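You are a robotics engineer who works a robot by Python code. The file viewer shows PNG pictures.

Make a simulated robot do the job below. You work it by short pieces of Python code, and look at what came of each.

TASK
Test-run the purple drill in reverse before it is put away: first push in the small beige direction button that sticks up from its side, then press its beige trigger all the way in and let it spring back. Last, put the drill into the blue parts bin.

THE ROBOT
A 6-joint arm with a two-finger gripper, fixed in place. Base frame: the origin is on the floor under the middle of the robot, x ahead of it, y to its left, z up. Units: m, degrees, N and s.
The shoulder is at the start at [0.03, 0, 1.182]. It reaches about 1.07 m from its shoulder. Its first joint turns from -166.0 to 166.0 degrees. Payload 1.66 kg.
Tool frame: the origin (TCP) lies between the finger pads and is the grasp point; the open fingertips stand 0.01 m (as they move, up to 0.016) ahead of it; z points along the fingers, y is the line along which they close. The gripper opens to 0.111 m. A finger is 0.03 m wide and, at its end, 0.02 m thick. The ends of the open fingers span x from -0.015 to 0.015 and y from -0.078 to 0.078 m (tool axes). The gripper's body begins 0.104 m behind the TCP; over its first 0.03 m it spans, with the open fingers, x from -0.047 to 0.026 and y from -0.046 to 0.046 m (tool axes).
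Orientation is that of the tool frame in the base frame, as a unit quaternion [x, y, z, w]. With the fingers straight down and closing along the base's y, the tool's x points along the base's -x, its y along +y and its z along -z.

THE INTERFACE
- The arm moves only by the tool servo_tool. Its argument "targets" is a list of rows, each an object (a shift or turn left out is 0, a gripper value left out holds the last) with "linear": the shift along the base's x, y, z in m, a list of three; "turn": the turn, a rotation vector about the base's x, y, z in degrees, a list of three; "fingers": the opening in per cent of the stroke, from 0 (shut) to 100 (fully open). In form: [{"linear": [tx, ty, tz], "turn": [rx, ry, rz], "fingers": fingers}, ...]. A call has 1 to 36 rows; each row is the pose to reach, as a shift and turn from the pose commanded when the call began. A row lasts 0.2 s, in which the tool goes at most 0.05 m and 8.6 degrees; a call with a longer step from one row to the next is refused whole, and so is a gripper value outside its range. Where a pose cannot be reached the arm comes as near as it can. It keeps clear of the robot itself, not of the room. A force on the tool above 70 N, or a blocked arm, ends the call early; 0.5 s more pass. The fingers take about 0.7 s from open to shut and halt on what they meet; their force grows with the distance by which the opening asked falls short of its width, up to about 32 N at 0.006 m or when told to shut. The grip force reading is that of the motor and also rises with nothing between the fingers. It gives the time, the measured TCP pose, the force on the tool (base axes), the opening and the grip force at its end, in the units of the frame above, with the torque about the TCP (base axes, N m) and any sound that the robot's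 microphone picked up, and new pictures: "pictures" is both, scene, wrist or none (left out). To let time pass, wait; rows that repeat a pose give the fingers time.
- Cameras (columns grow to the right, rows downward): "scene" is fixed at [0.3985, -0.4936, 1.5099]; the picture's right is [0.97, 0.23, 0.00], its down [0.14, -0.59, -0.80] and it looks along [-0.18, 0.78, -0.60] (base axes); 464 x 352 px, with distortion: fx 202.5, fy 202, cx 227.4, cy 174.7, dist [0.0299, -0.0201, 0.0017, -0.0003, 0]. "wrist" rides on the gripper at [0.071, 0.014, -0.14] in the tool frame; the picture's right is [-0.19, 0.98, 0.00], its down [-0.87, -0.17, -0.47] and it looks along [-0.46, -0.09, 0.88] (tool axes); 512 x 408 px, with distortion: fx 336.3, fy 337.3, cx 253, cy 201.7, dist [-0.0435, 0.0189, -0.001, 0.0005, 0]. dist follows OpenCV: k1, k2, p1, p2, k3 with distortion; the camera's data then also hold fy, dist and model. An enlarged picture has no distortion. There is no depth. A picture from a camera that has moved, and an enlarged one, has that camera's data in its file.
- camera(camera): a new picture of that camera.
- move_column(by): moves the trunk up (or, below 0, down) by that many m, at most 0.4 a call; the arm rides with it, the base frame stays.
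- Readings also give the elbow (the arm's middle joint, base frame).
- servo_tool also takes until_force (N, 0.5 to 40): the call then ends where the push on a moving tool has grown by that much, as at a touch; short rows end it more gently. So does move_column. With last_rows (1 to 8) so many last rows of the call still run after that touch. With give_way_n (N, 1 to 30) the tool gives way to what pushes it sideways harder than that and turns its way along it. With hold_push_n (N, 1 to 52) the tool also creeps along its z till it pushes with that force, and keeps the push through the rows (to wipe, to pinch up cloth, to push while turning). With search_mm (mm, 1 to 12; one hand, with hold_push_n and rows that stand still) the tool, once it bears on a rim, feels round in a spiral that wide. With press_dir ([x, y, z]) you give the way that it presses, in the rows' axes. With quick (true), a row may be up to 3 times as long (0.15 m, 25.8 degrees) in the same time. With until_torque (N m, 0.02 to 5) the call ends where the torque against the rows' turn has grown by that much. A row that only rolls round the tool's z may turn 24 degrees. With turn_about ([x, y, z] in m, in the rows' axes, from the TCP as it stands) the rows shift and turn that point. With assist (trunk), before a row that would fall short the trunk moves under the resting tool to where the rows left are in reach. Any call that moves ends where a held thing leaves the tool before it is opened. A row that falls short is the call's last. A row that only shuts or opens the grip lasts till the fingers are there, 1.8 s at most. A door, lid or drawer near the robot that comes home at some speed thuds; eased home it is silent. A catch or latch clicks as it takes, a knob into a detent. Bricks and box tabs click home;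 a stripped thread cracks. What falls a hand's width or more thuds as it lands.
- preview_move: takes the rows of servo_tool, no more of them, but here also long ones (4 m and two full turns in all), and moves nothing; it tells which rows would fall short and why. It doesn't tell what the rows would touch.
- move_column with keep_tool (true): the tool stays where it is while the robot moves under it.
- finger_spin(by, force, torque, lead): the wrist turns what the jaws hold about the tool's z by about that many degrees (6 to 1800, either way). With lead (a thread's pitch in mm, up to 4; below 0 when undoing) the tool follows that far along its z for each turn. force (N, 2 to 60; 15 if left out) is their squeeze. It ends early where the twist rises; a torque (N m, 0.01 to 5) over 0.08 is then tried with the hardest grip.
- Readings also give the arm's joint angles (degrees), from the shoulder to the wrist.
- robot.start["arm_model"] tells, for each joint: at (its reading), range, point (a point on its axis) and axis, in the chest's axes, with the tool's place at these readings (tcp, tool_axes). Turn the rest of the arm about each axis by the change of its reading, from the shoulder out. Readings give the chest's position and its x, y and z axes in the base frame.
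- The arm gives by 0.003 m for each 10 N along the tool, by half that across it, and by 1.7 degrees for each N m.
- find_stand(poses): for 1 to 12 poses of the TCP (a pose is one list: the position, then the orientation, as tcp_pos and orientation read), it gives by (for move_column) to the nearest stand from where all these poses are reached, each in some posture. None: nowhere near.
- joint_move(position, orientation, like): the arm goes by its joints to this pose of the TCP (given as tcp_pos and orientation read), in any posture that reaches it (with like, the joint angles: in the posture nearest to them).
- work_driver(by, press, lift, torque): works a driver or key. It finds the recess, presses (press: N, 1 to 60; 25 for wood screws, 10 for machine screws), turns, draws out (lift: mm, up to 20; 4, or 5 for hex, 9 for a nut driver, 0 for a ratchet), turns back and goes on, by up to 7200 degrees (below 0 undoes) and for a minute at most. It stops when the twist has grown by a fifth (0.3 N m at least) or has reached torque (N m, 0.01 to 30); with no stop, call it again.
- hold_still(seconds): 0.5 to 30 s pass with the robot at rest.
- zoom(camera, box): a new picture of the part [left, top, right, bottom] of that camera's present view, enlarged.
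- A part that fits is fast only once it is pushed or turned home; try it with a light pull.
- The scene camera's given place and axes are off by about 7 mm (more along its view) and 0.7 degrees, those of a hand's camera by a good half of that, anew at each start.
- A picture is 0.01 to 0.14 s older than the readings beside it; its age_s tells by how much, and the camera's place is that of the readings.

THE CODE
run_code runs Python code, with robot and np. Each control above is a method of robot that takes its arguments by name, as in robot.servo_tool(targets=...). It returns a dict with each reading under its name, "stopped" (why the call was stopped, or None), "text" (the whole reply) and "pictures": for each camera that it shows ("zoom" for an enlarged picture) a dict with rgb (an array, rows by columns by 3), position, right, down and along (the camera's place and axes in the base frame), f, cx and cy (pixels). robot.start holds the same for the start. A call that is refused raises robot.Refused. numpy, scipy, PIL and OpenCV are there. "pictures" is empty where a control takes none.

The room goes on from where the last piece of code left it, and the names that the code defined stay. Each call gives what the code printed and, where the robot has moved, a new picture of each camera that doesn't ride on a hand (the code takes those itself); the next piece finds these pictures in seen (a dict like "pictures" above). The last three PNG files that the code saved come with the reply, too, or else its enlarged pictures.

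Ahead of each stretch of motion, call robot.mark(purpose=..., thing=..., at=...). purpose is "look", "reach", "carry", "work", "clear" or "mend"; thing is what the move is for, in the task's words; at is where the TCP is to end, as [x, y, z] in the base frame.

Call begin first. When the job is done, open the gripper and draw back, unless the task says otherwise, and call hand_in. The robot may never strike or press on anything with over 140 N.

Request:
begin()

```text
The code runs in /workdir/runs/start0.
t: 0.0
tcp_pos: [0.342, 0.0626, 1.1857]
orientation: [0.0, 1.0, 0.0, 0.0]
contact_force: [0.2, -0.2, 0.1]
moment: [-0.01, 0.0, 0.03]
width: 0.1109
finger_force: 0.0
joint angles: [-11.4, -17.3, 0.0, 107.4, 0.0, 90.0, 11.4]
elbow: [-0.0795, -0.0195, 1.5401]
trunk travel left (down, up): [-0.179, 0.411]
chest position: [-0.0001, -0.0003, 1.1821]
chest axes: [[1.0, 0.0004, 0.0], [-0.0004, 1.0, 0.0], [0.0, 0.0, 1.0]]
at 0 s; pictures: scene
```

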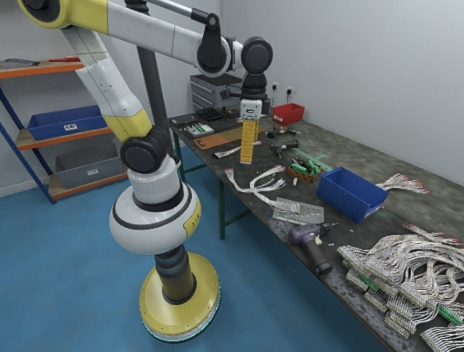

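```python
print(robot.start.keys())
print(robot.start['arm_model'])
from PIL import Image
def save(p,name,scale=1):
    im=Image.fromarray(p['rgb'].astype(np.uint8))
    if scale!=1: im=im.resize((int(im.width*scale),int(im.height*scale)),Image.LANCZOS)
    im.save(name)
s=robot.camera(camera='scene')['pictures']['scene']
print({k:v for k,v in s.items() if k!='rgb'})
w=robot.camera(camera='wrist')['pictures']['wrist']
print({k:v for k,v in w.items() if k!='rgb'})
z=robot.zoom(camera='scene',box=[270,200,360,290])['pictures']['zoom']
print({k:v for k,v in z.items() if k!='rgb'}, z['rgb'].shape)
save(s,'s.png',2.5);save(w,'w.png',2);save(z,'z.png',2)
```

```text
dict_keys(['stopped', 'text', 't', 'tcp_pos', 'orientation', 'contact_force', 'moment', 'width', 'finger_force', 'joint angles', 'elbow', 'trunk travel left (down, up)', 'chest position', 'chest axes', 'pictures', 'arm_model'])
{'at': [-11.4, -17.3, 0.0, 107.37, 0.03, 89.96, 11.37], 'range': [[-164.0, 164.0], [-52.0, 84.0], [0.0, 0.0], [28.0, 167.0], [-164.0, 164.0], [-115.0, 115.0], [-172.0, 172.0]], 'point': [[0.03, 0.0, -0.1675], [0.03, 0.0, 0.0], [-0.0027, -0.0066, 0.1072], [-0.0792, -0.022, 0.3575], [0.2442, 0.0432, 0.2543], [0.3422, 0.0629, 0.2543], [0.3422, 0.063, 0.1893]], 'axis': [[0.0, 0.0, -1.0], [0.0, 0.0, 0.0], [0.0, 0.0, 0.0], [0.0, 0.0, 0.0], [0.9803, 0.1976, 0.0], [-0.1976, 0.9803, 0.0005], [0.0006, 0.0006, -1.0]], 'slides': [False, False, False, False, False, False, False], 'tcp': [0.3424, 0.0631, 0.0044], 'tool_axes': [[-1.0, -0.0005, -0.0006], [-0.0005, 1.0, 0.0006], [0.0006, 0.0006, -1.0]]}
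{'position': array([ 0.3985, -0.4936,  1.5099]), 'right': array([0.9728, 0.2316, 0.    ]), 'down': array([ 0.1394, -0.5858, -0.7983]), 'along': array([-0.1849,  0.7766, -0.6022]), 'f': 202.5, 'cx': 227.4, 'cy': 174.7, 'fy': 202.0, 'dist': array([ 0.0299, -0.0201,  0.0017, -0.0003,  0.    ]), 'model': 'radial', 'age_s': 0.028}
{'position': array([0.2706, 0.0762, 1.3266]), 'right': array([0.188 , 0.9822, 0.0014]), 'down': array([ 0.8663, -0.1665,  0.4709]), 'along': array([ 0.4628, -0.0873, -0.8821]), 'f': 336.3, 'cx': 253.0, 'cy': 201.7, 'fy': 337.3, 'dist': array([-0.0435,  0.0189, -0.001 ,  0.0005,  0.    ]), 'model': 'radial', 'age_s': 0.032}
{'position': array([ 0.3985, -0.4936,  1.5099]), 'right': array([0.9728, 0.2316, 0.    ]), 'down': array([ 0.1394, -0.5858, -0.7983]), 'along': array([-0.1849,  0.7766, -0.6022]), 'f': 803.4, 'cx': -112.4, 'cy': -99.3, 'age_s': 0.028} (354, 464, 3)
at 0 s; pictures: s.png, w.png, z.png
```

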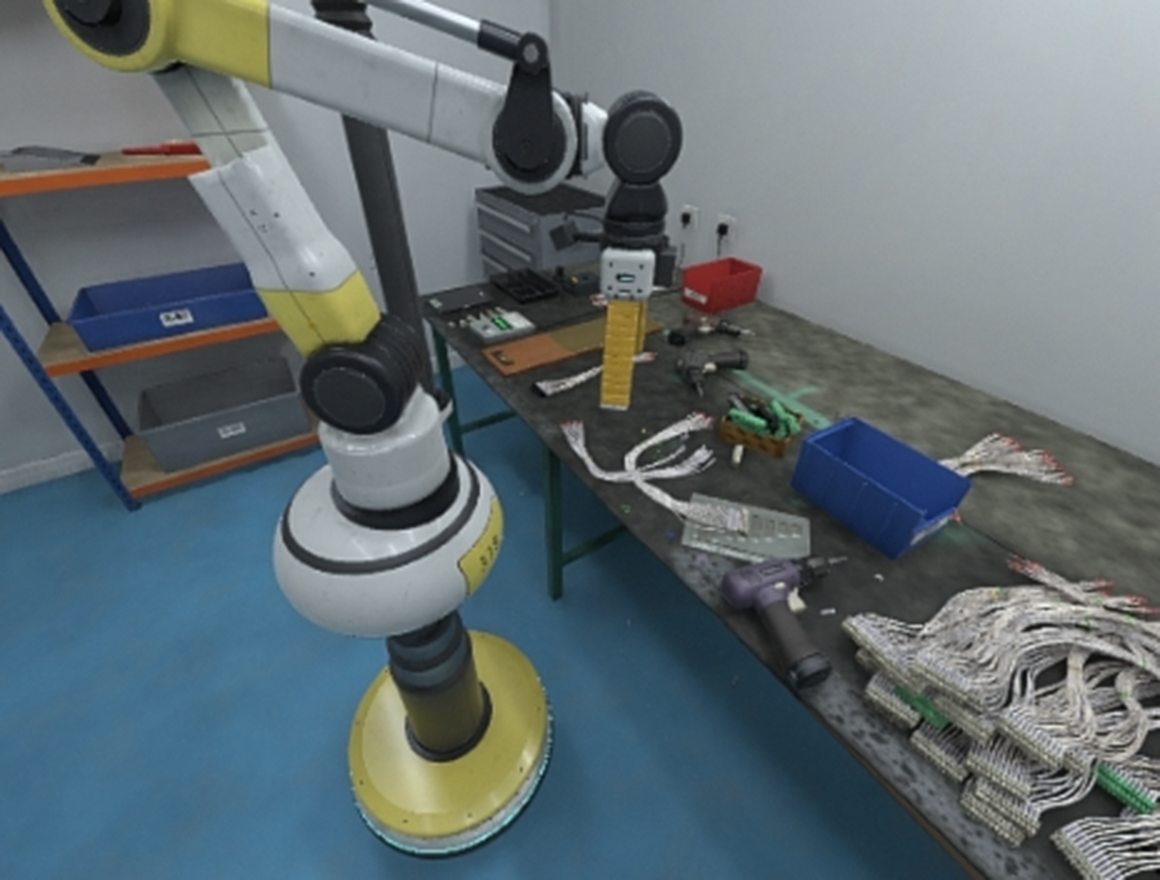

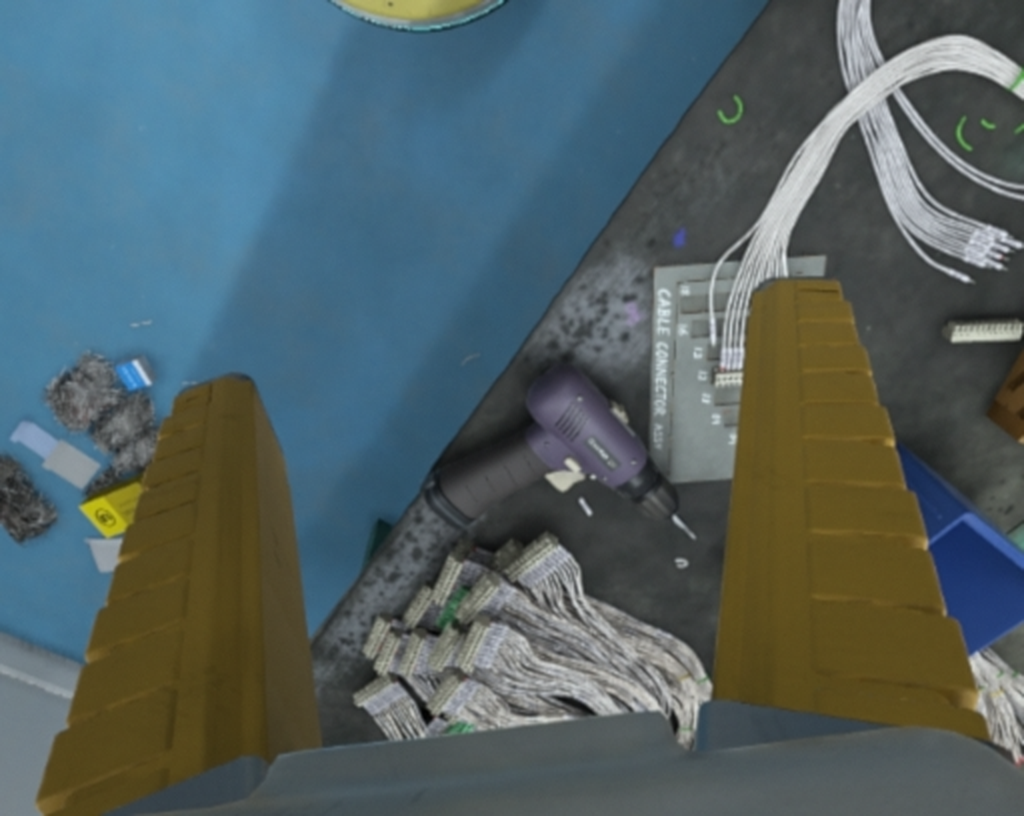

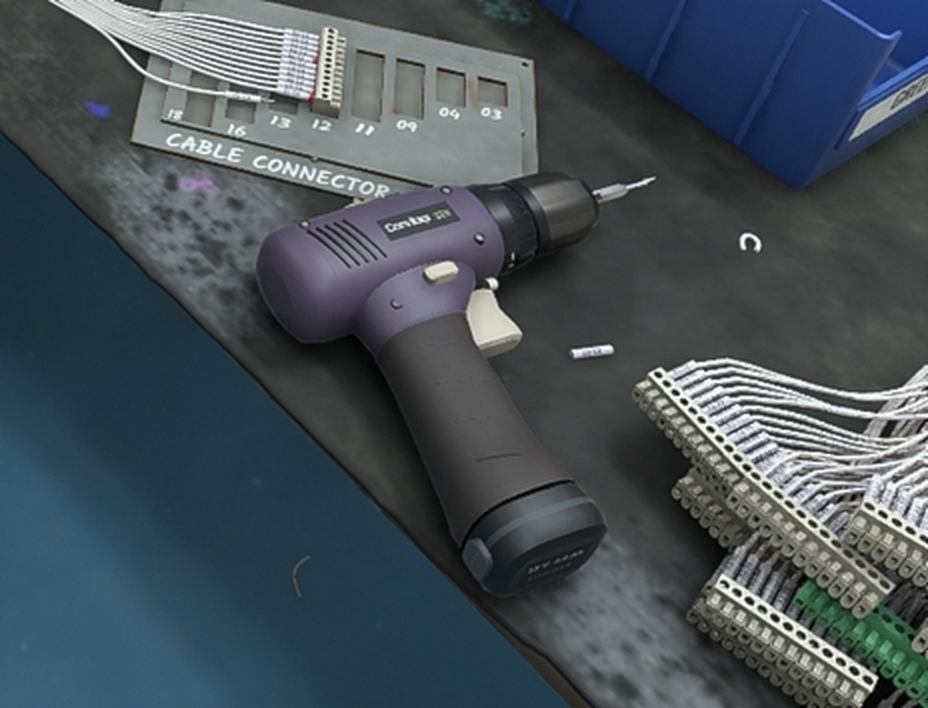

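```python
zw=robot.zoom(camera='wrist',box=[200,165,360,292])['pictures']['zoom']
print({k:v for k,v in zw.items() if k!='rgb'}, zw['rgb'].shape)
zs=robot.zoom(camera='scene',box=[280,215,345,280])['pictures']['zoom']
print({k:v for k,v in zs.items() if k!='rgb'}, zs['rgb'].shape)
zb=robot.zoom(camera='scene',box=[305,155,400,230])['pictures']['zoom']
print({k:v for k,v in zb.items() if k!='rgb'}, zb['rgb'].shape)
save(zw,'zw.png',2);save(zs,'zs.png',2);save(zb,'zb.png',2)
```

```text
{'position': array([0.2706, 0.0762, 1.3266]), 'right': array([0.188 , 0.9822, 0.0014]), 'down': array([ 0.8663, -0.1665,  0.4709]), 'along': array([ 0.4628, -0.0873, -0.8821]), 'f': 1069.0, 'cx': 169.3, 'cy': 118.7, 'age_s': 0.032} (410, 512, 3)
{'position': array([ 0.3985, -0.4936,  1.5099]), 'right': array([0.9728, 0.2316, 0.    ]), 'down': array([ 0.1394, -0.5858, -0.7983]), 'along': array([-0.1849,  0.7766, -0.6022]), 'f': 1112.5, 'cx': -231.6, 'cy': -219.6, 'age_s': 0.028} (354, 464, 3)
{'position': array([ 0.3985, -0.4936,  1.5099]), 'right': array([0.9728, 0.2316, 0.    ]), 'down': array([ 0.1394, -0.5858, -0.7983]), 'along': array([-0.1849,  0.7766, -0.6022]), 'f': 959.4, 'cx': -355.7, 'cy': 93.8, 'age_s': 0.028} (354, 464, 3)
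at 0 s; pictures: zw.png, zs.png, zb.png
```

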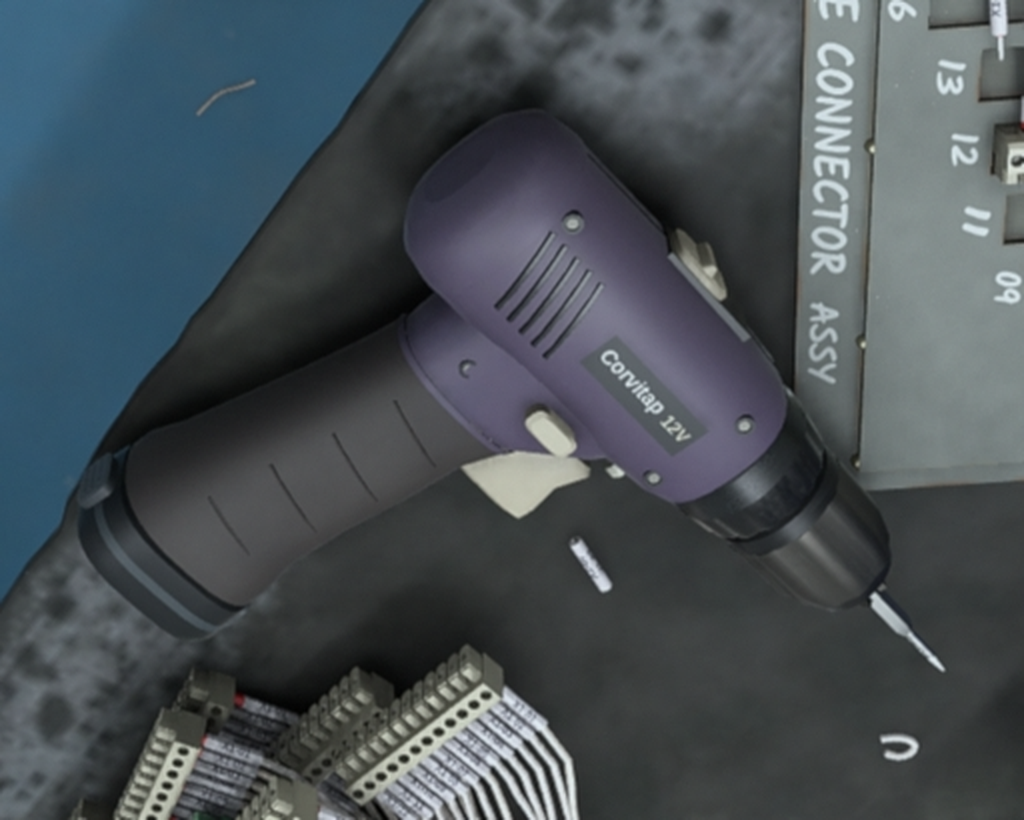

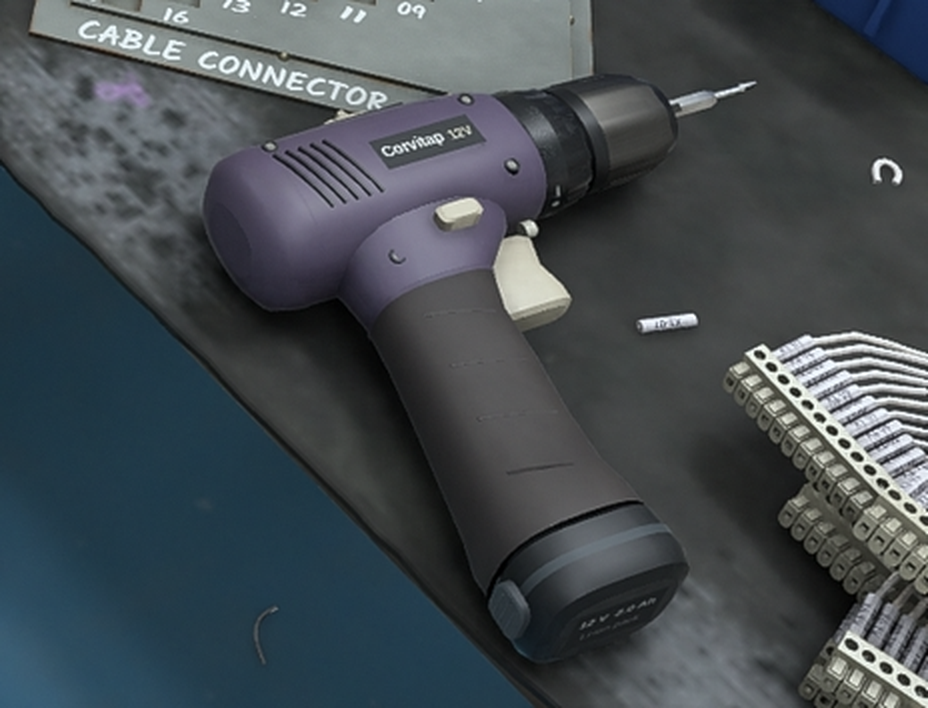

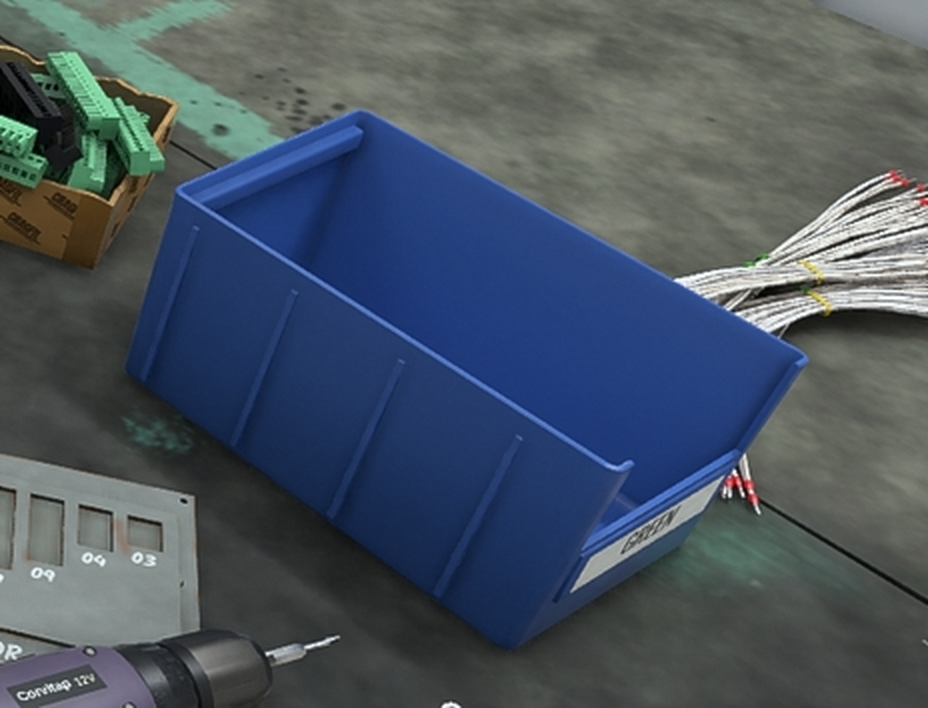

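```python
import cv2
from scipy.spatial.transform import Rotation as Rot
def ray(p,uv,sc=2):
    u=(uv[0]+.5)/sc-.5; v=(uv[1]+.5)/sc-.5
    if 'dist' in p:
        K=np.array([[p['f'],0,p['cx']],[0,p['fy'],p['cy']],[0,0,1]])
        x,y=cv2.undistortPoints(np.array([[[u,v]]],float),K,np.array(p['dist']))[0,0]
    else: x=(u-p['cx'])/p['f']; y=(v-p['cy'])/p['f']
    d=x*p['right']+y*p['down']+p['along']
    return np.array(p['position']),d/np.linalg.norm(d)
def tri(rays):
    A=np.zeros((3,3));b=np.zeros(3)
    for o,d in rays:
        M=np.eye(3)-np.outer(d,d);A+=M;b+=M@o
    X=np.linalg.solve(A,b)
    return X,[np.linalg.norm(np.cross(X-o,d)) for o,d in rays]
def onz(p,uv,z,sc=2):
    o,d=ray(p,uv,sc);return o+d*(z-o[2])/d[2]
def proj(p,X,sc=2):
    X=np.array(X)-p['position'];c=np.array([X@p['right'],X@p['down'],X@p['along']])
    if 'dist' in p:
        K=np.array([[p['f'],0,p['cx']],[0,p['fy'],p['cy']],[0,0,1]])
        uv=cv2.projectPoints(c[None],np.zeros(3),np.zeros(3),K,np.array(p['dist']))[0][0,0]
    else: uv=np.array([p['f']*c[0]/c[2]+p['cx'],p['f']*c[1]/c[2]+p['cy']])
    return (uv+.5)*sc-.5
np.set_printoptions(precision=4,suppress=True)
F={'A':((573,221),(270,147)),'B':((745,424),(466,99)),'C':((653,478),(512,165)),'D':((466,368),(396,257)),'btn':((549,431),(459,208)),'tip':((943,669),(755,84)),'ring':((899,746),(886,171)),'ferr':((590,565),(667,323)),'trig':((518,517),(570,298)),'rivet':((870,148),(285,55))}
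for k,(a,b) in F.items():
    print(k,*tri([ray(zw,a),ray(zs,b)]))
```

```text
A [0.5402 0.0891 0.8304] [np.float64(0.0024592863231366825), np.float64(0.0024592863231364622)]
B [0.6125 0.1274 0.8317] [np.float64(0.0035984162352395025), np.float64(0.0035984162352395216)]
C [0.6267 0.1004 0.8302] [np.float64(0.003634795659813748), np.float64(0.0036347956598137172)]
D [0.5842 0.0541 0.824 ] [np.float64(0.0030281280100406143), np.float64(0.003028128010040889)]
btn [0.6048 0.074  0.8319] [np.float64(0.00401338433163273), np.float64(0.004013384331632838)]
tip [0.7314 0.1816 0.8086] [np.float64(0.004872368590415177), np.float64(0.004872368590415247)]
ring [0.785  0.1709 0.7828] [np.float64(0.005695376791725658), np.float64(0.005695376791725689)]
ferr [0.6907 0.0794 0.7824] [np.float64(0.004377041925703506), np.float64(0.004377041925703514)]
trig [0.6472 0.0605 0.8104] [np.float64(0.003850892227176347), np.float64(0.0038508922271763947)]
rivet [0.5561 0.1751 0.7882] [np.float64(0.002799525524624042), np.float64(0.002799525524623941)]
at 0 s; pictures: none, as the robot has not moved
```

```python
for k,uv in {'bl':(126,370),'bn':(512,648),'bf':(682,543)}.items(): print(k,onz(zb,uv,0.78))
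for zz in (0.88,0.89,0.90,0.91,0.92):
    print(zz,[onz(zb,uv,zz) for uv in [(177,190),(360,111),(806,357),(630,466)]])
def ortho(p,z,x0,x1,y0,y1,res=0.0004,grid=0.02):
    # picture: right = +x, up = +y
    xs=np.arange(x0,x1,res);ys=np.arange(y1,y0,-res)
    X,Y=np.meshgrid(xs,ys);P=np.stack([X,Y,np.full_like(X,z)],-1)-p['position']
    c=np.stack([P@p['right'],P@p['down'],P@p['along']],-1)
    x=c[...,0]/c[...,2];y=c[...,1]/c[...,2]
    if 'dist' in p:
        k1,k2,p1,p2,k3=p['dist'];r2=x*x+y*y;f=1+k1*r2+k2*r2*r2
        x,y=x*f+2*p1*x*y+p2*(r2+2*x*x),y*f+p1*(r2+2*y*y)+2*p2*x*y
    u=x*p['f']+p['cx'];v=y*p.get('fy',p['f'])+p['cy']
    im=cv2.remap(p['rgb'].astype(np.uint8),u.astype(np.float32),v.astype(np.float32),cv2.INTER_CUBIC)
    ov=im.copy()
    for gx in np.arange(np.ceil(x0/grid)*grid,x1,grid):
        i=int(round((gx-x0)/res));cv2.line(ov,(i,0),(i,im.shape[0]),(255,255,0),1);cv2.putText(im,'%.2f'%gx,(i+2,12),0,.4,(255,255,255));cv2.putText(ov,'%.2f'%gx,(i+2,12),0,.4,(255,255,255))
    for gy in np.arange(np.ceil(y0/grid)*grid,y1,grid):
        i=int(round((y1-gy)/res));cv2.line(ov,(0,i),(im.shape[1],i),(255,255,0),1);cv2.putText(im,'%.2f'%gy,(2,i-2),0,.4,(255,255,255));cv2.putText(ov,'%.2f'%gy,(2,i-2),0,.4,(255,255,255))
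    return cv2.addWeighted(im,.75,ov,.25,0)
Image.fromarray(ortho(zw,0.807,0.48,0.80,-0.10,0.22,0.00035)).save('o1.png')
Image.fromarray(ortho(z,0.807,0.48,0.80,-0.10,0.22,0.00035)).save('o2.png')
zbw=robot.zoom(camera='wrist',box=[392,200,512,360])['pictures']['zoom'];save(zbw,'zbw.png',2)
```

```text
bl [0.6705 0.3916 0.78  ]
bn [0.8294 0.2273 0.78  ]
bf [0.931  0.3205 0.78  ]
0.88 [array([0.6757, 0.429 , 0.88  ]), array([0.7879, 0.5332, 0.88  ]), array([0.9572, 0.357 , 0.88  ]), array([0.8505, 0.2555, 0.88  ])]
0.89 [array([0.6713, 0.4144, 0.89  ]), array([0.7817, 0.5169, 0.89  ]), array([0.9483, 0.3435, 0.89  ]), array([0.8433, 0.2436, 0.89  ])]
0.9 [array([0.6669, 0.3997, 0.9   ]), array([0.7755, 0.5006, 0.9   ]), array([0.9394, 0.33  , 0.9   ]), array([0.8362, 0.2317, 0.9   ])]
0.91 [array([0.6625, 0.3851, 0.91  ]), array([0.7693, 0.4843, 0.91  ]), array([0.9306, 0.3165, 0.91  ]), array([0.829 , 0.2198, 0.91  ])]
0.92 [array([0.6581, 0.3704, 0.92  ]), array([0.7632, 0.468 , 0.92  ]), array([0.9217, 0.303 , 0.92  ]), array([0.8218, 0.2079, 0.92  ])]
at 0 s; pictures: o1.png, o2.png, zbw.png
```

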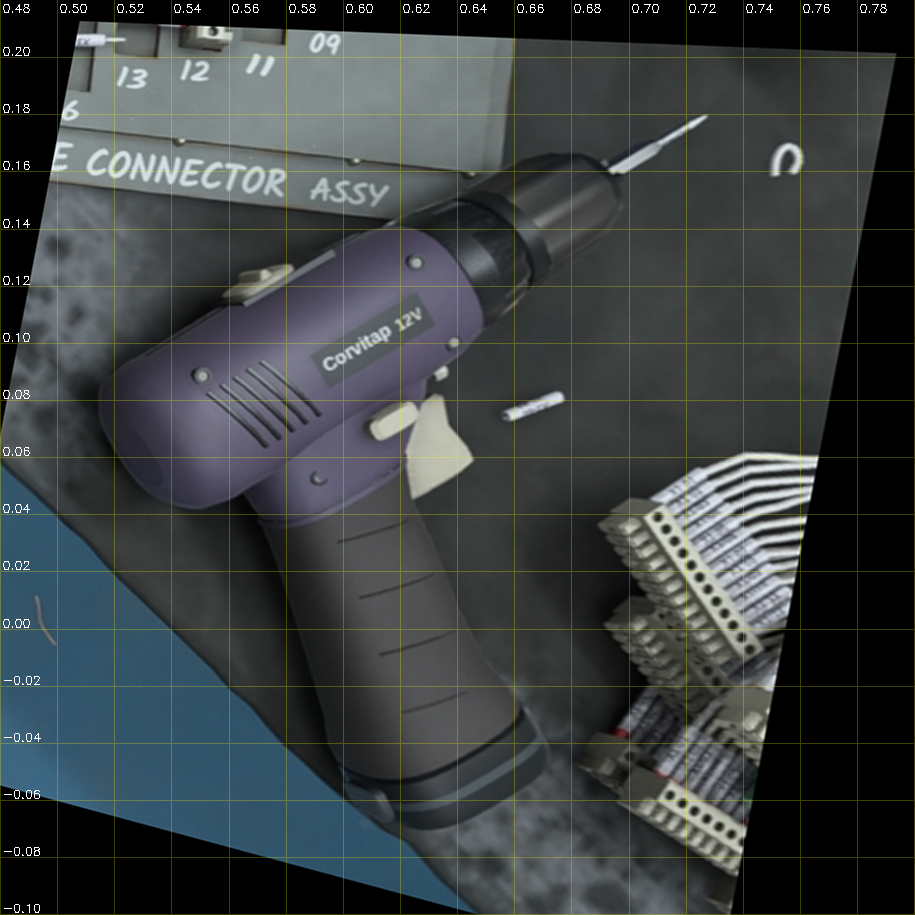

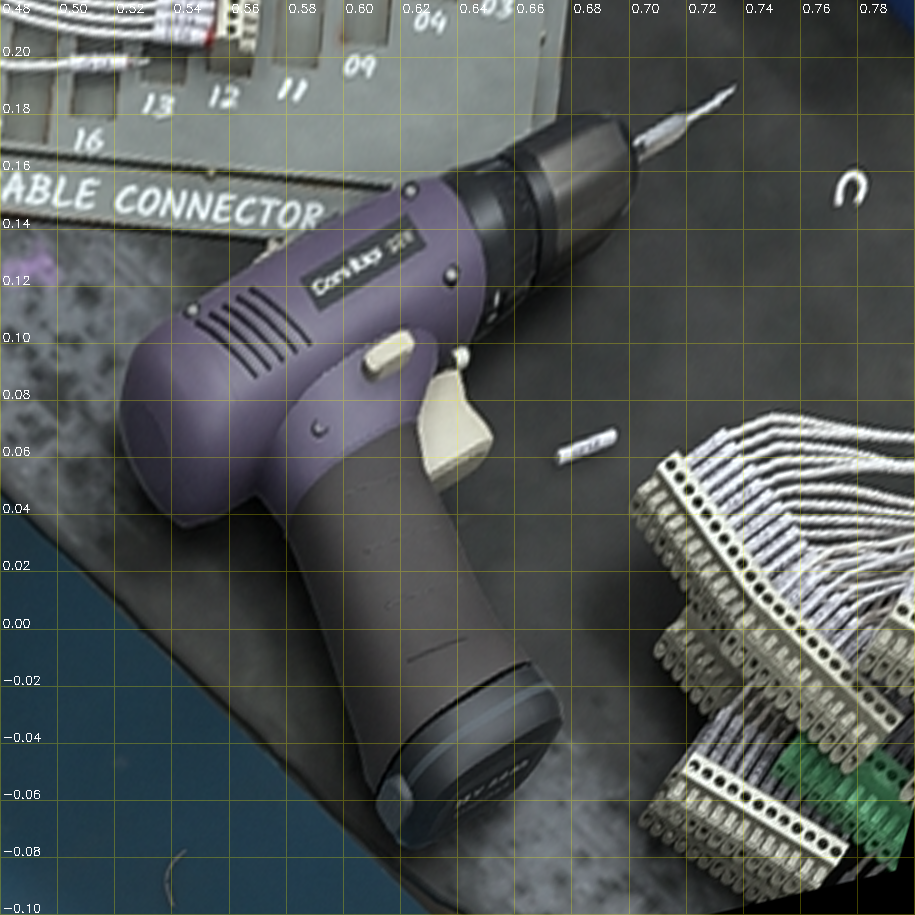

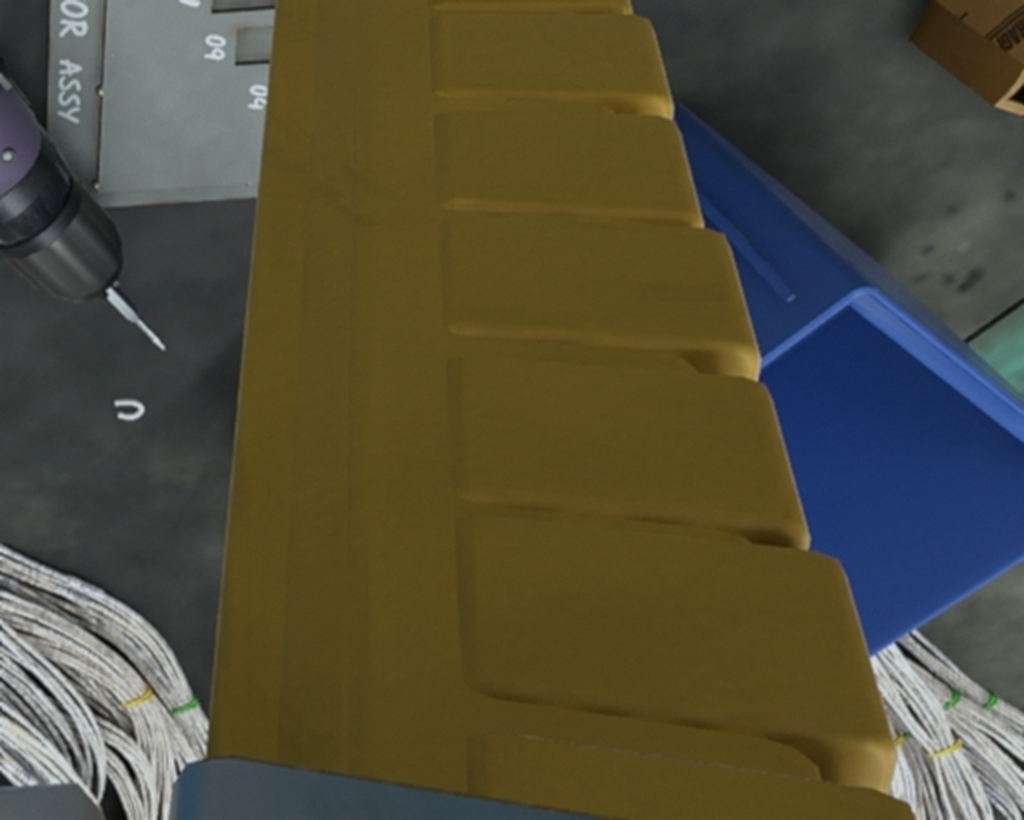

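```python
R0=Rot.from_quat([0,1,0,0])
def Rz(d): return Rot.from_euler('z',d,degrees=True)
def Rax(ax,d): ax=np.array(ax,float);return Rot.from_rotvec(ax/np.linalg.norm(ax)*np.radians(d))
cmd={'p':np.array(robot.start['tcp_pos']),'R':Rot.from_quat(robot.start['orientation']),'g':100}
def wcam(p,R):
    M=R.as_matrix()
    return dict(position=p+M@np.array([0.071,0.014,-0.14]),right=M@np.array([-0.188,0.9822,0]),down=M@np.array([-0.8663,-0.1665,-0.4709]),along=M@np.array([-0.4628,-0.0873,0.8821]),f=336.3,fy=337.3,cx=253,cy=201.7,dist=w['dist'])
from scipy.interpolate import PchipInterpolator
def rows_for(wps,v=0.035,wd=7.0,hold=0,nmin=2):
    # wps: list of (p,R,g); smooth path from the commanded pose, eased at both ends
    P=[np.zeros(3)]+[np.array(p)-cmd['p'] for p,R,g in wps]
    T=[np.zeros(3)]+[np.degrees((R*cmd['R'].inv()).as_rotvec()) for p,R,g in wps]
    G=[cmd['g']]+[g for p,R,g in wps]
    d=[0]+[max(np.linalg.norm(P[i+1]-P[i])/v,np.linalg.norm(T[i+1]-T[i])/wd,0.05) for i in range(len(wps))]
    s_=np.cumsum(d);f=PchipInterpolator(s_,np.c_[np.array(P),np.array(T),G])
    n=max(nmin,int(np.ceil(s_[-1]))+2)
    wt=np.ones(n)
    if n>=5: wt[[0,-1]]=.35;wt[[1,-2]]=.7
    elif n>=3: wt[[0,-1]]=.6
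    u=np.cumsum(wt)/wt.sum()*s_[-1]
    rows=[dict(linear=[float(x) for x in q[:3]],turn=[float(x) for x in q[3:6]],fingers=float(np.clip(q[6],0,100))) for q in f(u)]
    return rows+[rows[-1]]*hold
def show(r):
    print({k:r.get(k) for k in ('stopped','t','tcp_pos','orientation','contact_force','moment','width','finger_force','joint angles')})
    for l in r['text'].split('\n'):
        if not l.startswith(('t:','tcp_pos','orientation','contact_force','moment','width','finger_force','joint angles','elbow','chest axes','trunk travel')): print('   ',l)
def go(wps,pictures='none',v=0.035,wd=7.0,hold=0,nmin=2,**kw):
    rows=rows_for(wps,v,wd,hold,nmin)
    r=robot.servo_tool(targets=rows,pictures=pictures,**kw)
    if r['stopped'] is None: cmd.update(p=np.array(wps[-1][0],float),R=wps[-1][1],g=wps[-1][2])
    else: cmd.update(p=np.array(r['tcp_pos']),R=Rot.from_quat(r['orientation']),g=wps[-1][2])
    show(r);return r
binT=[onz(zb,uv,0.905) for uv in [(177,190),(360,111),(806,357),(630,466)]]
for p,yaw in [((0.45,0.08,1.15),-10),((0.48,0.09,1.14),-10),((0.5,0.09,1.12),-20),((0.52,0.09,1.10),-30)]:
    c=wcam(np.array(p),Rz(yaw)*R0)
    print(p,yaw,[proj(c,X,1).round() for X in binT],proj(c,[0.605,0.074,0.83],1).round())
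print(onz(s,(135,508),0,2.5))
print(robot.preview_move(targets=rows_for([((0.61,0.065,0.83),Rz(-59)*R0,0)]))['text'])
zsh=robot.zoom(camera='scene',box=[10,85,140,200])['pictures']['zoom'];save(zsh,'zsh.png',2)
zbt=robot.zoom(camera='scene',box=[298,225,330,250])['pictures']['zoom'];save(zbt,'zbt.png',2)
```

```text
(0.45, 0.08, 1.15) -10 [array([544., 171.]), array([620., 215.]), array([494., 326.]), array([427., 299.])] [285. 186.]
(0.48, 0.09, 1.14) -10 [array([542., 155.]), array([622., 203.]), array([491., 320.]), array([421., 292.])] [273. 174.]
(0.5, 0.09, 1.12) -20 [array([584.,  90.]), array([699., 128.]), array([550., 286.]), array([464., 266.])] [282. 164.]
(0.52, 0.09, 1.1) -30 [array([623.,   4.]), array([801.,  16.]), array([615., 240.]), array([506., 231.])] [287. 152.]
[-1.7032  0.5683  0.    ]
every row is in reach
at 0 s; pictures: scene, zsh.png, zbt.png
```

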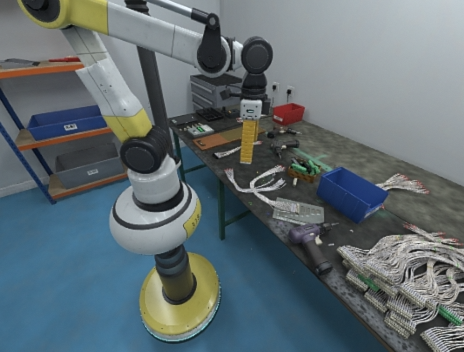

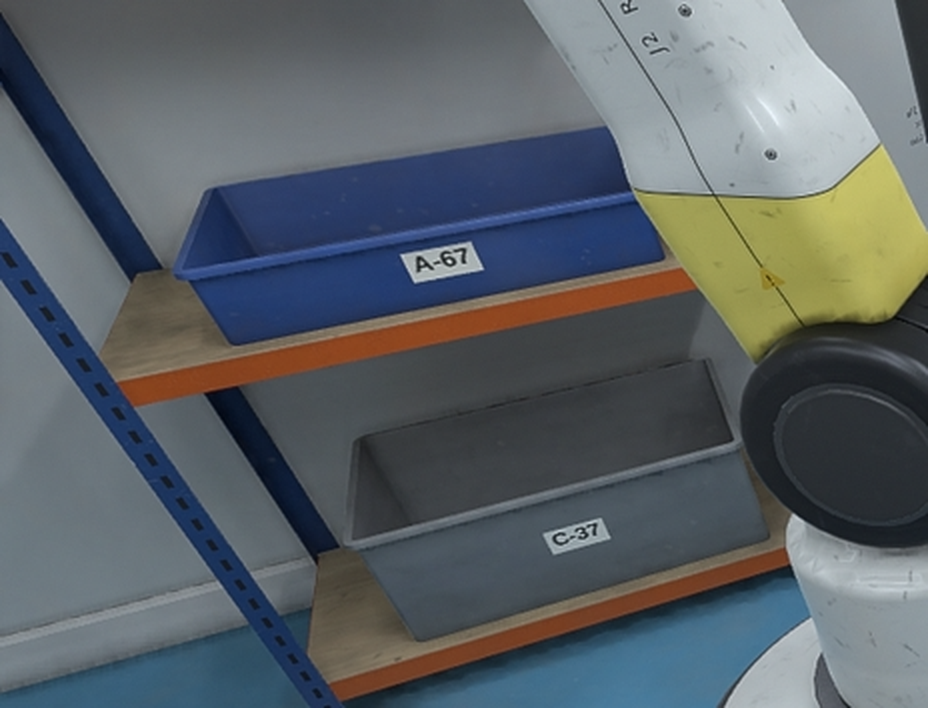

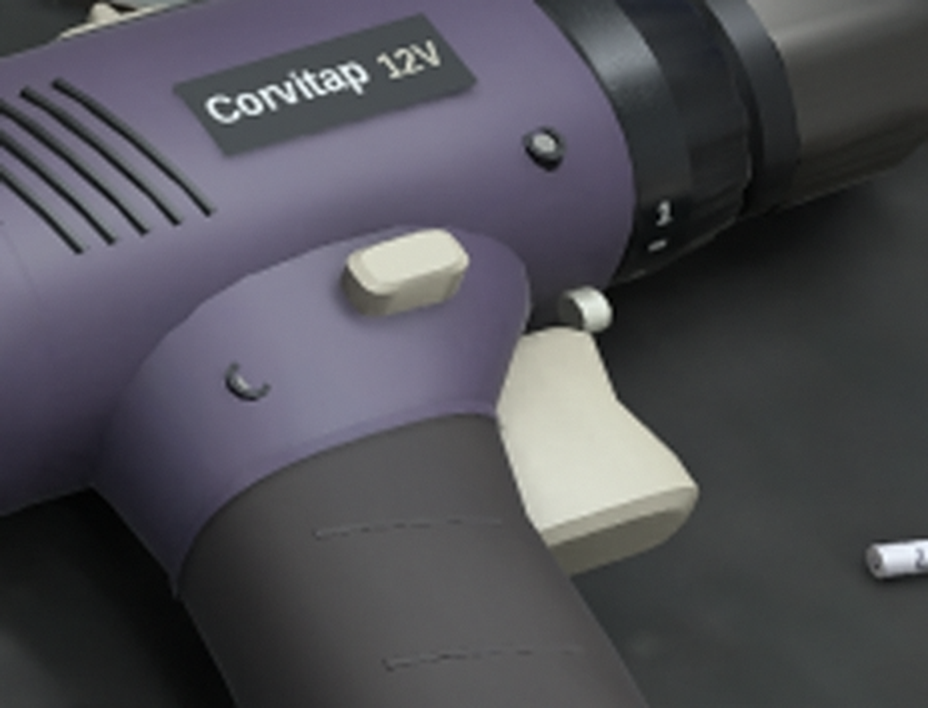

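```python
zw0big=robot.zoom(camera='wrist',box=[160,100,400,300])['pictures']['zoom']
robot.mark(purpose='reach',thing='beige direction button of the purple drill',at=[0.61,0.065,0.85])
r=go([((0.585,0.058,0.98),Rz(-59)*R0,100)],pictures='wrist')
w1=r['pictures']['wrist'];save(w1,'w1.png',2)
z1=robot.zoom(camera='wrist',box=[110,20,440,283])['pictures']['zoom'];save(z1,'z1.png',2)
print({k:v for k,v in z1.items() if k!='rgb'})
```

```text
{'stopped': None, 't': 2.9, 'tcp_pos': [0.5855, 0.0576, 0.9807], 'orientation': [0.493, 0.87, -0.003, -0.001], 'contact_force': [0.5, 0.2, -0.2], 'moment': [0.0, -0.01, 0.02], 'width': 0.1109, 'finger_force': 0.0, 'joint angles': [-5.9, 36.4, 0.0, 136.6, -0.1, 90.2, 65.0]}
    joints allow a turn about the tool's z of: [100.0, -230.0]
    chest position: [-0.0002, -0.0002, 1.1821]
{'position': array([0.5611, 0.1241, 1.121 ]), 'right': array([ 0.9398,  0.3417, -0.0049]), 'down': array([ 0.3033, -0.8275,  0.4725]), 'along': array([ 0.1574, -0.4455, -0.8814]), 'f': 512.9, 'cx': 221.7, 'cy': 282.5, 'age_s': 0.045}
at 3 s; pictures: scene, w1.png, z1.png
```

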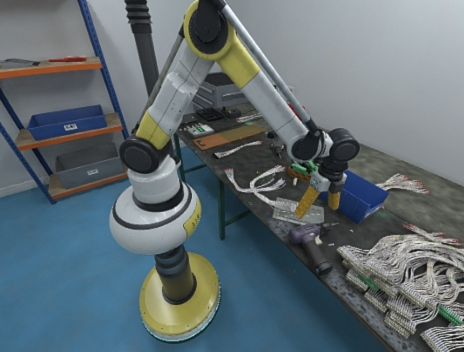

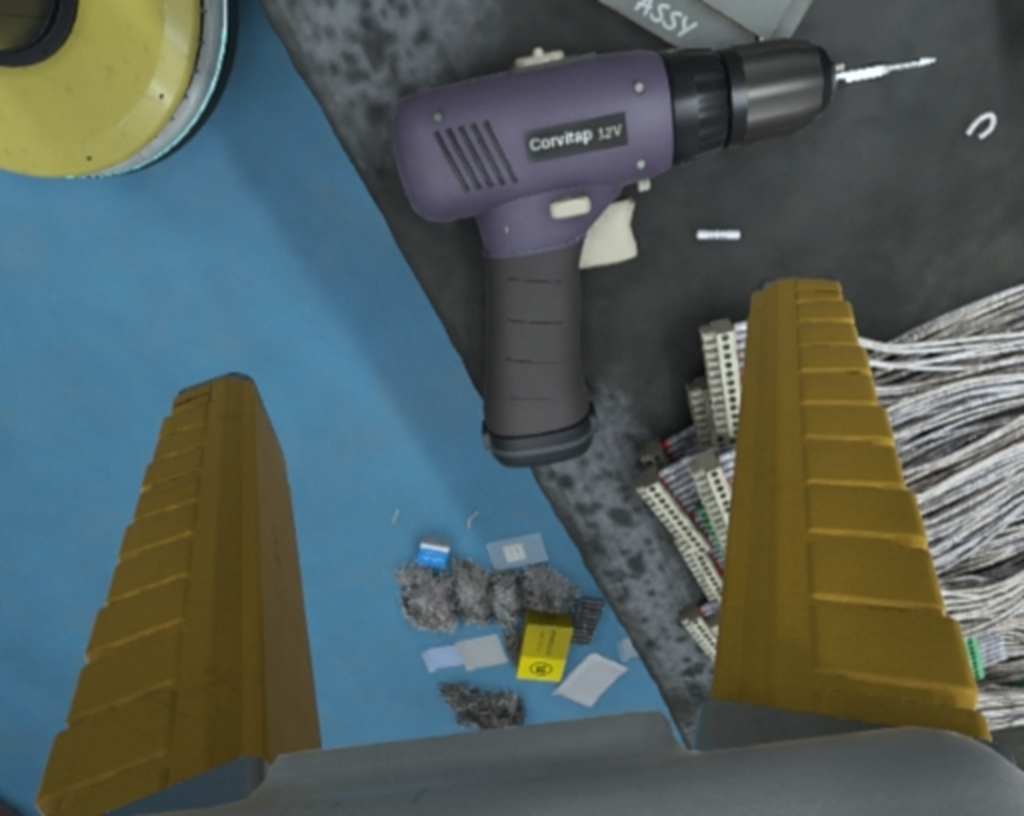

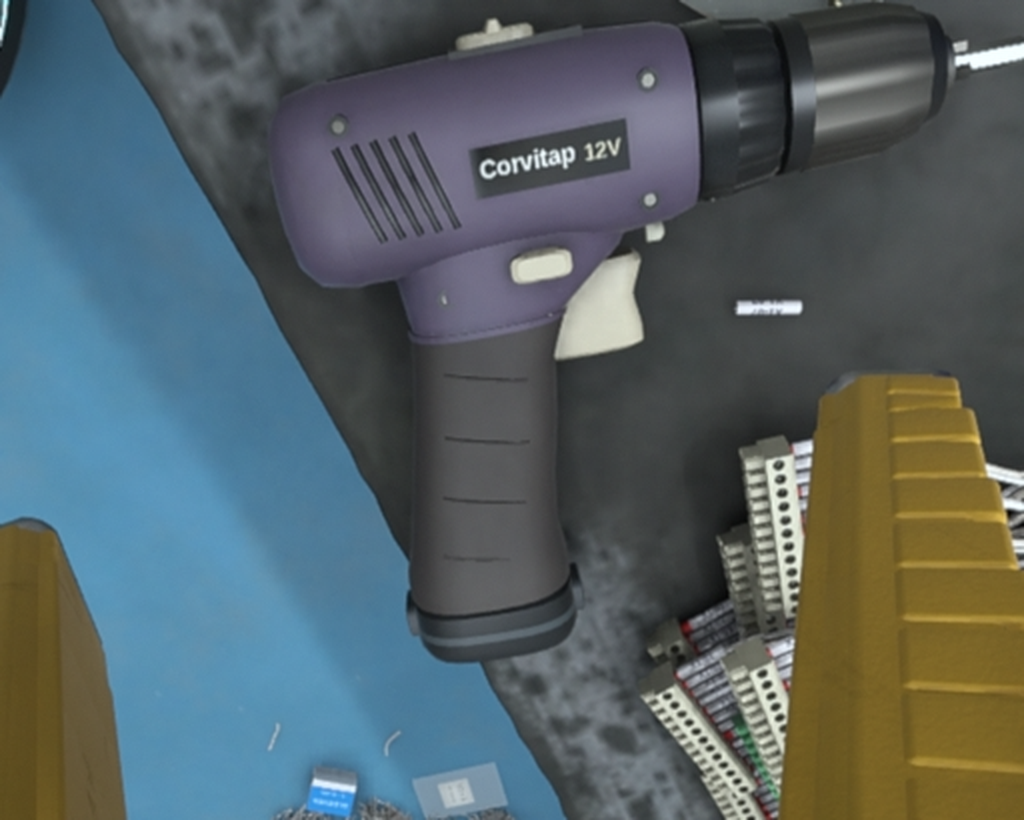

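```python
F1={'A':(z1,(338,126)),'B':(z1,(647,79)),'C':(z1,(650,200)),'D':(z1,(443,298)),'btn':(z1,(541,266)),'tip':(w1,(935,61)),'ring':(w1,(983,125)),'ferr':(z1,(769,308)),'trig':(z1,(643,341))}
for k,(p,uv) in F1.items():
    X,e=tri([ray(zw,F[k][0]),ray(p,uv)]);X2,e2=tri([ray(zs,F[k][1]),ray(p,uv)])
    print(k,X,np.round(e[0],4),'| scene+w1',X2,np.round(e2[0],4))
Image.fromarray(ortho(w1,0.807,0.48,0.80,-0.10,0.22,0.00035)).save('o1.png')
z1b=robot.zoom(camera='wrist',box=[330,0,512,145])['pictures']['zoom'];save(z1b,'z1b.png',2)
zs1=robot.zoom(camera='scene',box=[280,150,375,222])['pictures']['zoom'];save(zs1,'zs1.png',2)
r1=r
```

```text
A [0.542  0.0888 0.822 ] 0.0004 | scene+w1 [0.5424 0.0903 0.831 ] 0.0001
B [0.6152 0.1276 0.8216] 0.0005 | scene+w1 [0.6138 0.1277 0.8347] 0.0011
C [0.6294 0.1001 0.8201] 0.0006 | scene+w1 [0.628  0.1014 0.8323] 0.0014
D [0.5848 0.0536 0.8168] 0.0009 | scene+w1 [0.5854 0.0559 0.8246] 0.0015
btn [0.6078 0.0731 0.8204] 0.0005 | scene+w1 [0.6068 0.0756 0.8338] 0.0013
tip [0.7375 0.1827 0.7947] 0.0006 | scene+w1 [0.7307 0.1803 0.8133] 0.0029
ring [0.7929 0.1721 0.7664] 0.001 | scene+w1 [0.7848 0.1711 0.7858] 0.0039
ferr [0.6937 0.0784 0.7712] 0.0005 | scene+w1 [0.6912 0.0804 0.7846] 0.0026
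trig [0.6504 0.0592 0.7997] 0.0003 | scene+w1 [0.6485 0.0618 0.8122] 0.0017
at 3 s; pictures: o1.png, z1b.png, zs1.png
```

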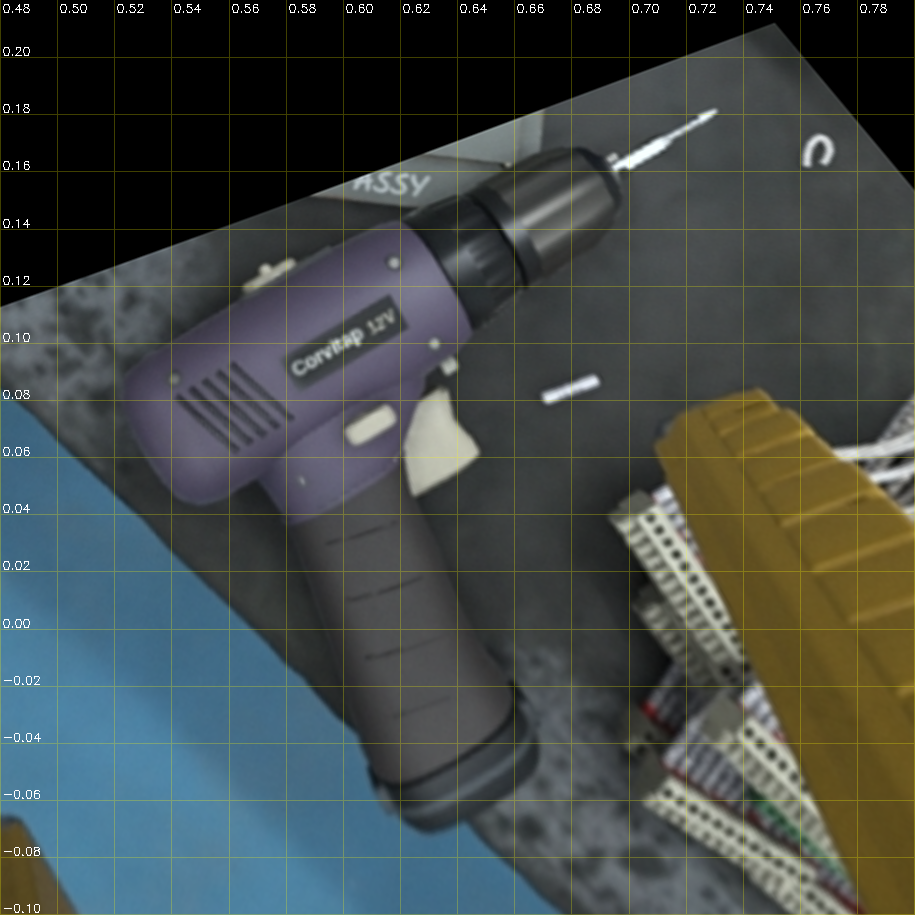

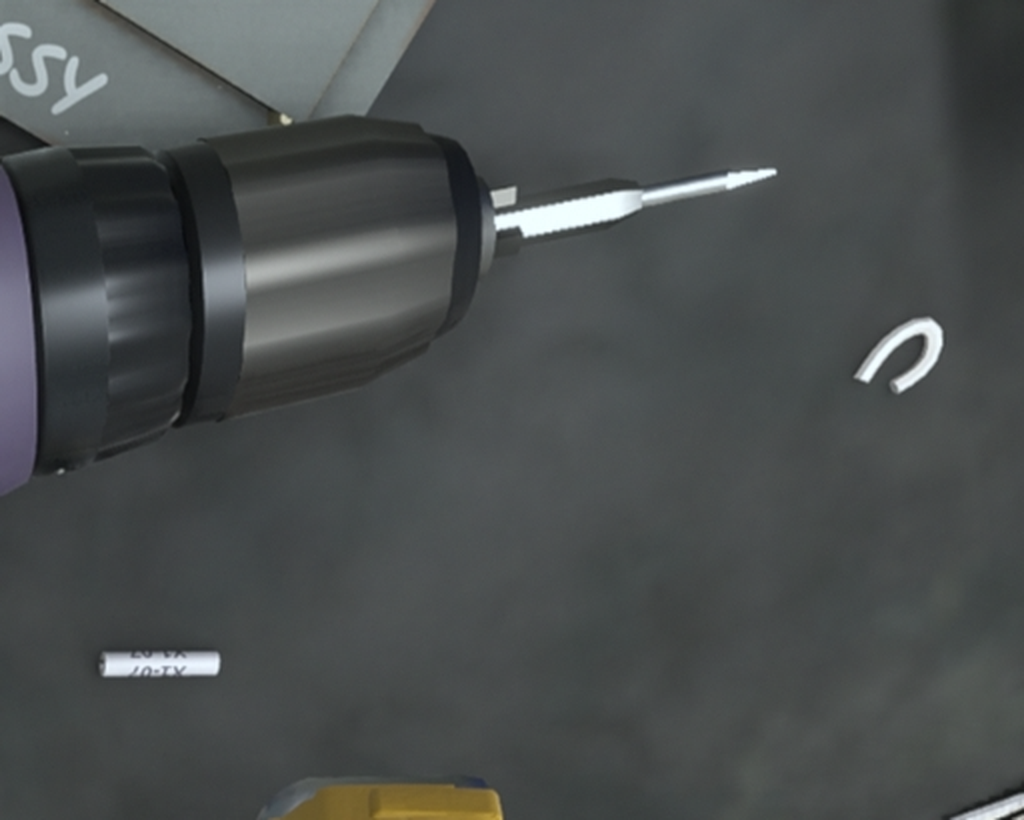

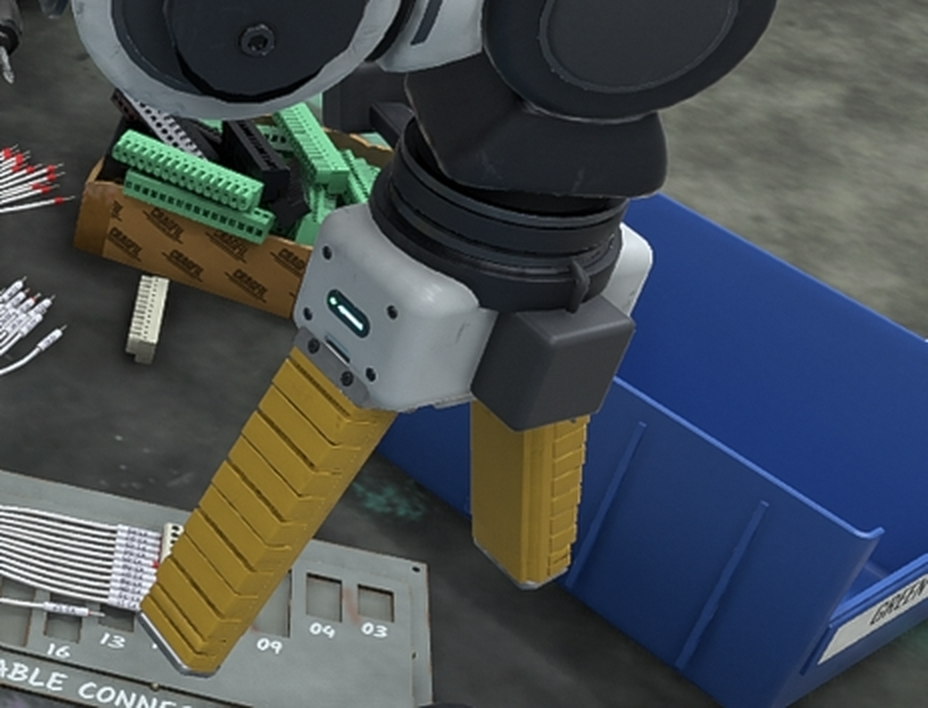

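```python
r=go([((0.6125,0.0655,0.88),Rz(-59)*R0,0)],pictures='wrist',v=0.03)
r2=r
w2=robot.camera(camera='wrist')['pictures']['wrist'];save(w2,'w2.png',2)
z2=robot.zoom(camera='wrist',box=[150,10,360,177])['pictures']['zoom'];save(z2,'z2.png',2)
zs2=robot.zoom(camera='scene',box=[285,200,350,250])['pictures']['zoom'];save(zs2,'zs2.png',2)
```

```text
{'stopped': None, 't': 4.6, 'tcp_pos': [0.6128, 0.0669, 0.8802], 'orientation': [0.493, 0.87, -0.001, 0.002], 'contact_force': [-0.2, 0.4, 0.2], 'moment': [0.0, 0.04, 0.0], 'width': 0.0001, 'finger_force': 22.8, 'joint angles': [-6.5, 51.2, 0.0, 145.9, -0.1, 89.8, 65.6]}
    joints allow a turn about the tool's z of: [100.0, -230.0]
    chest position: [-0.0001, -0.0002, 1.1821]
at 5 s; pictures: scene, w2.png, z2.png, zs2.png
```

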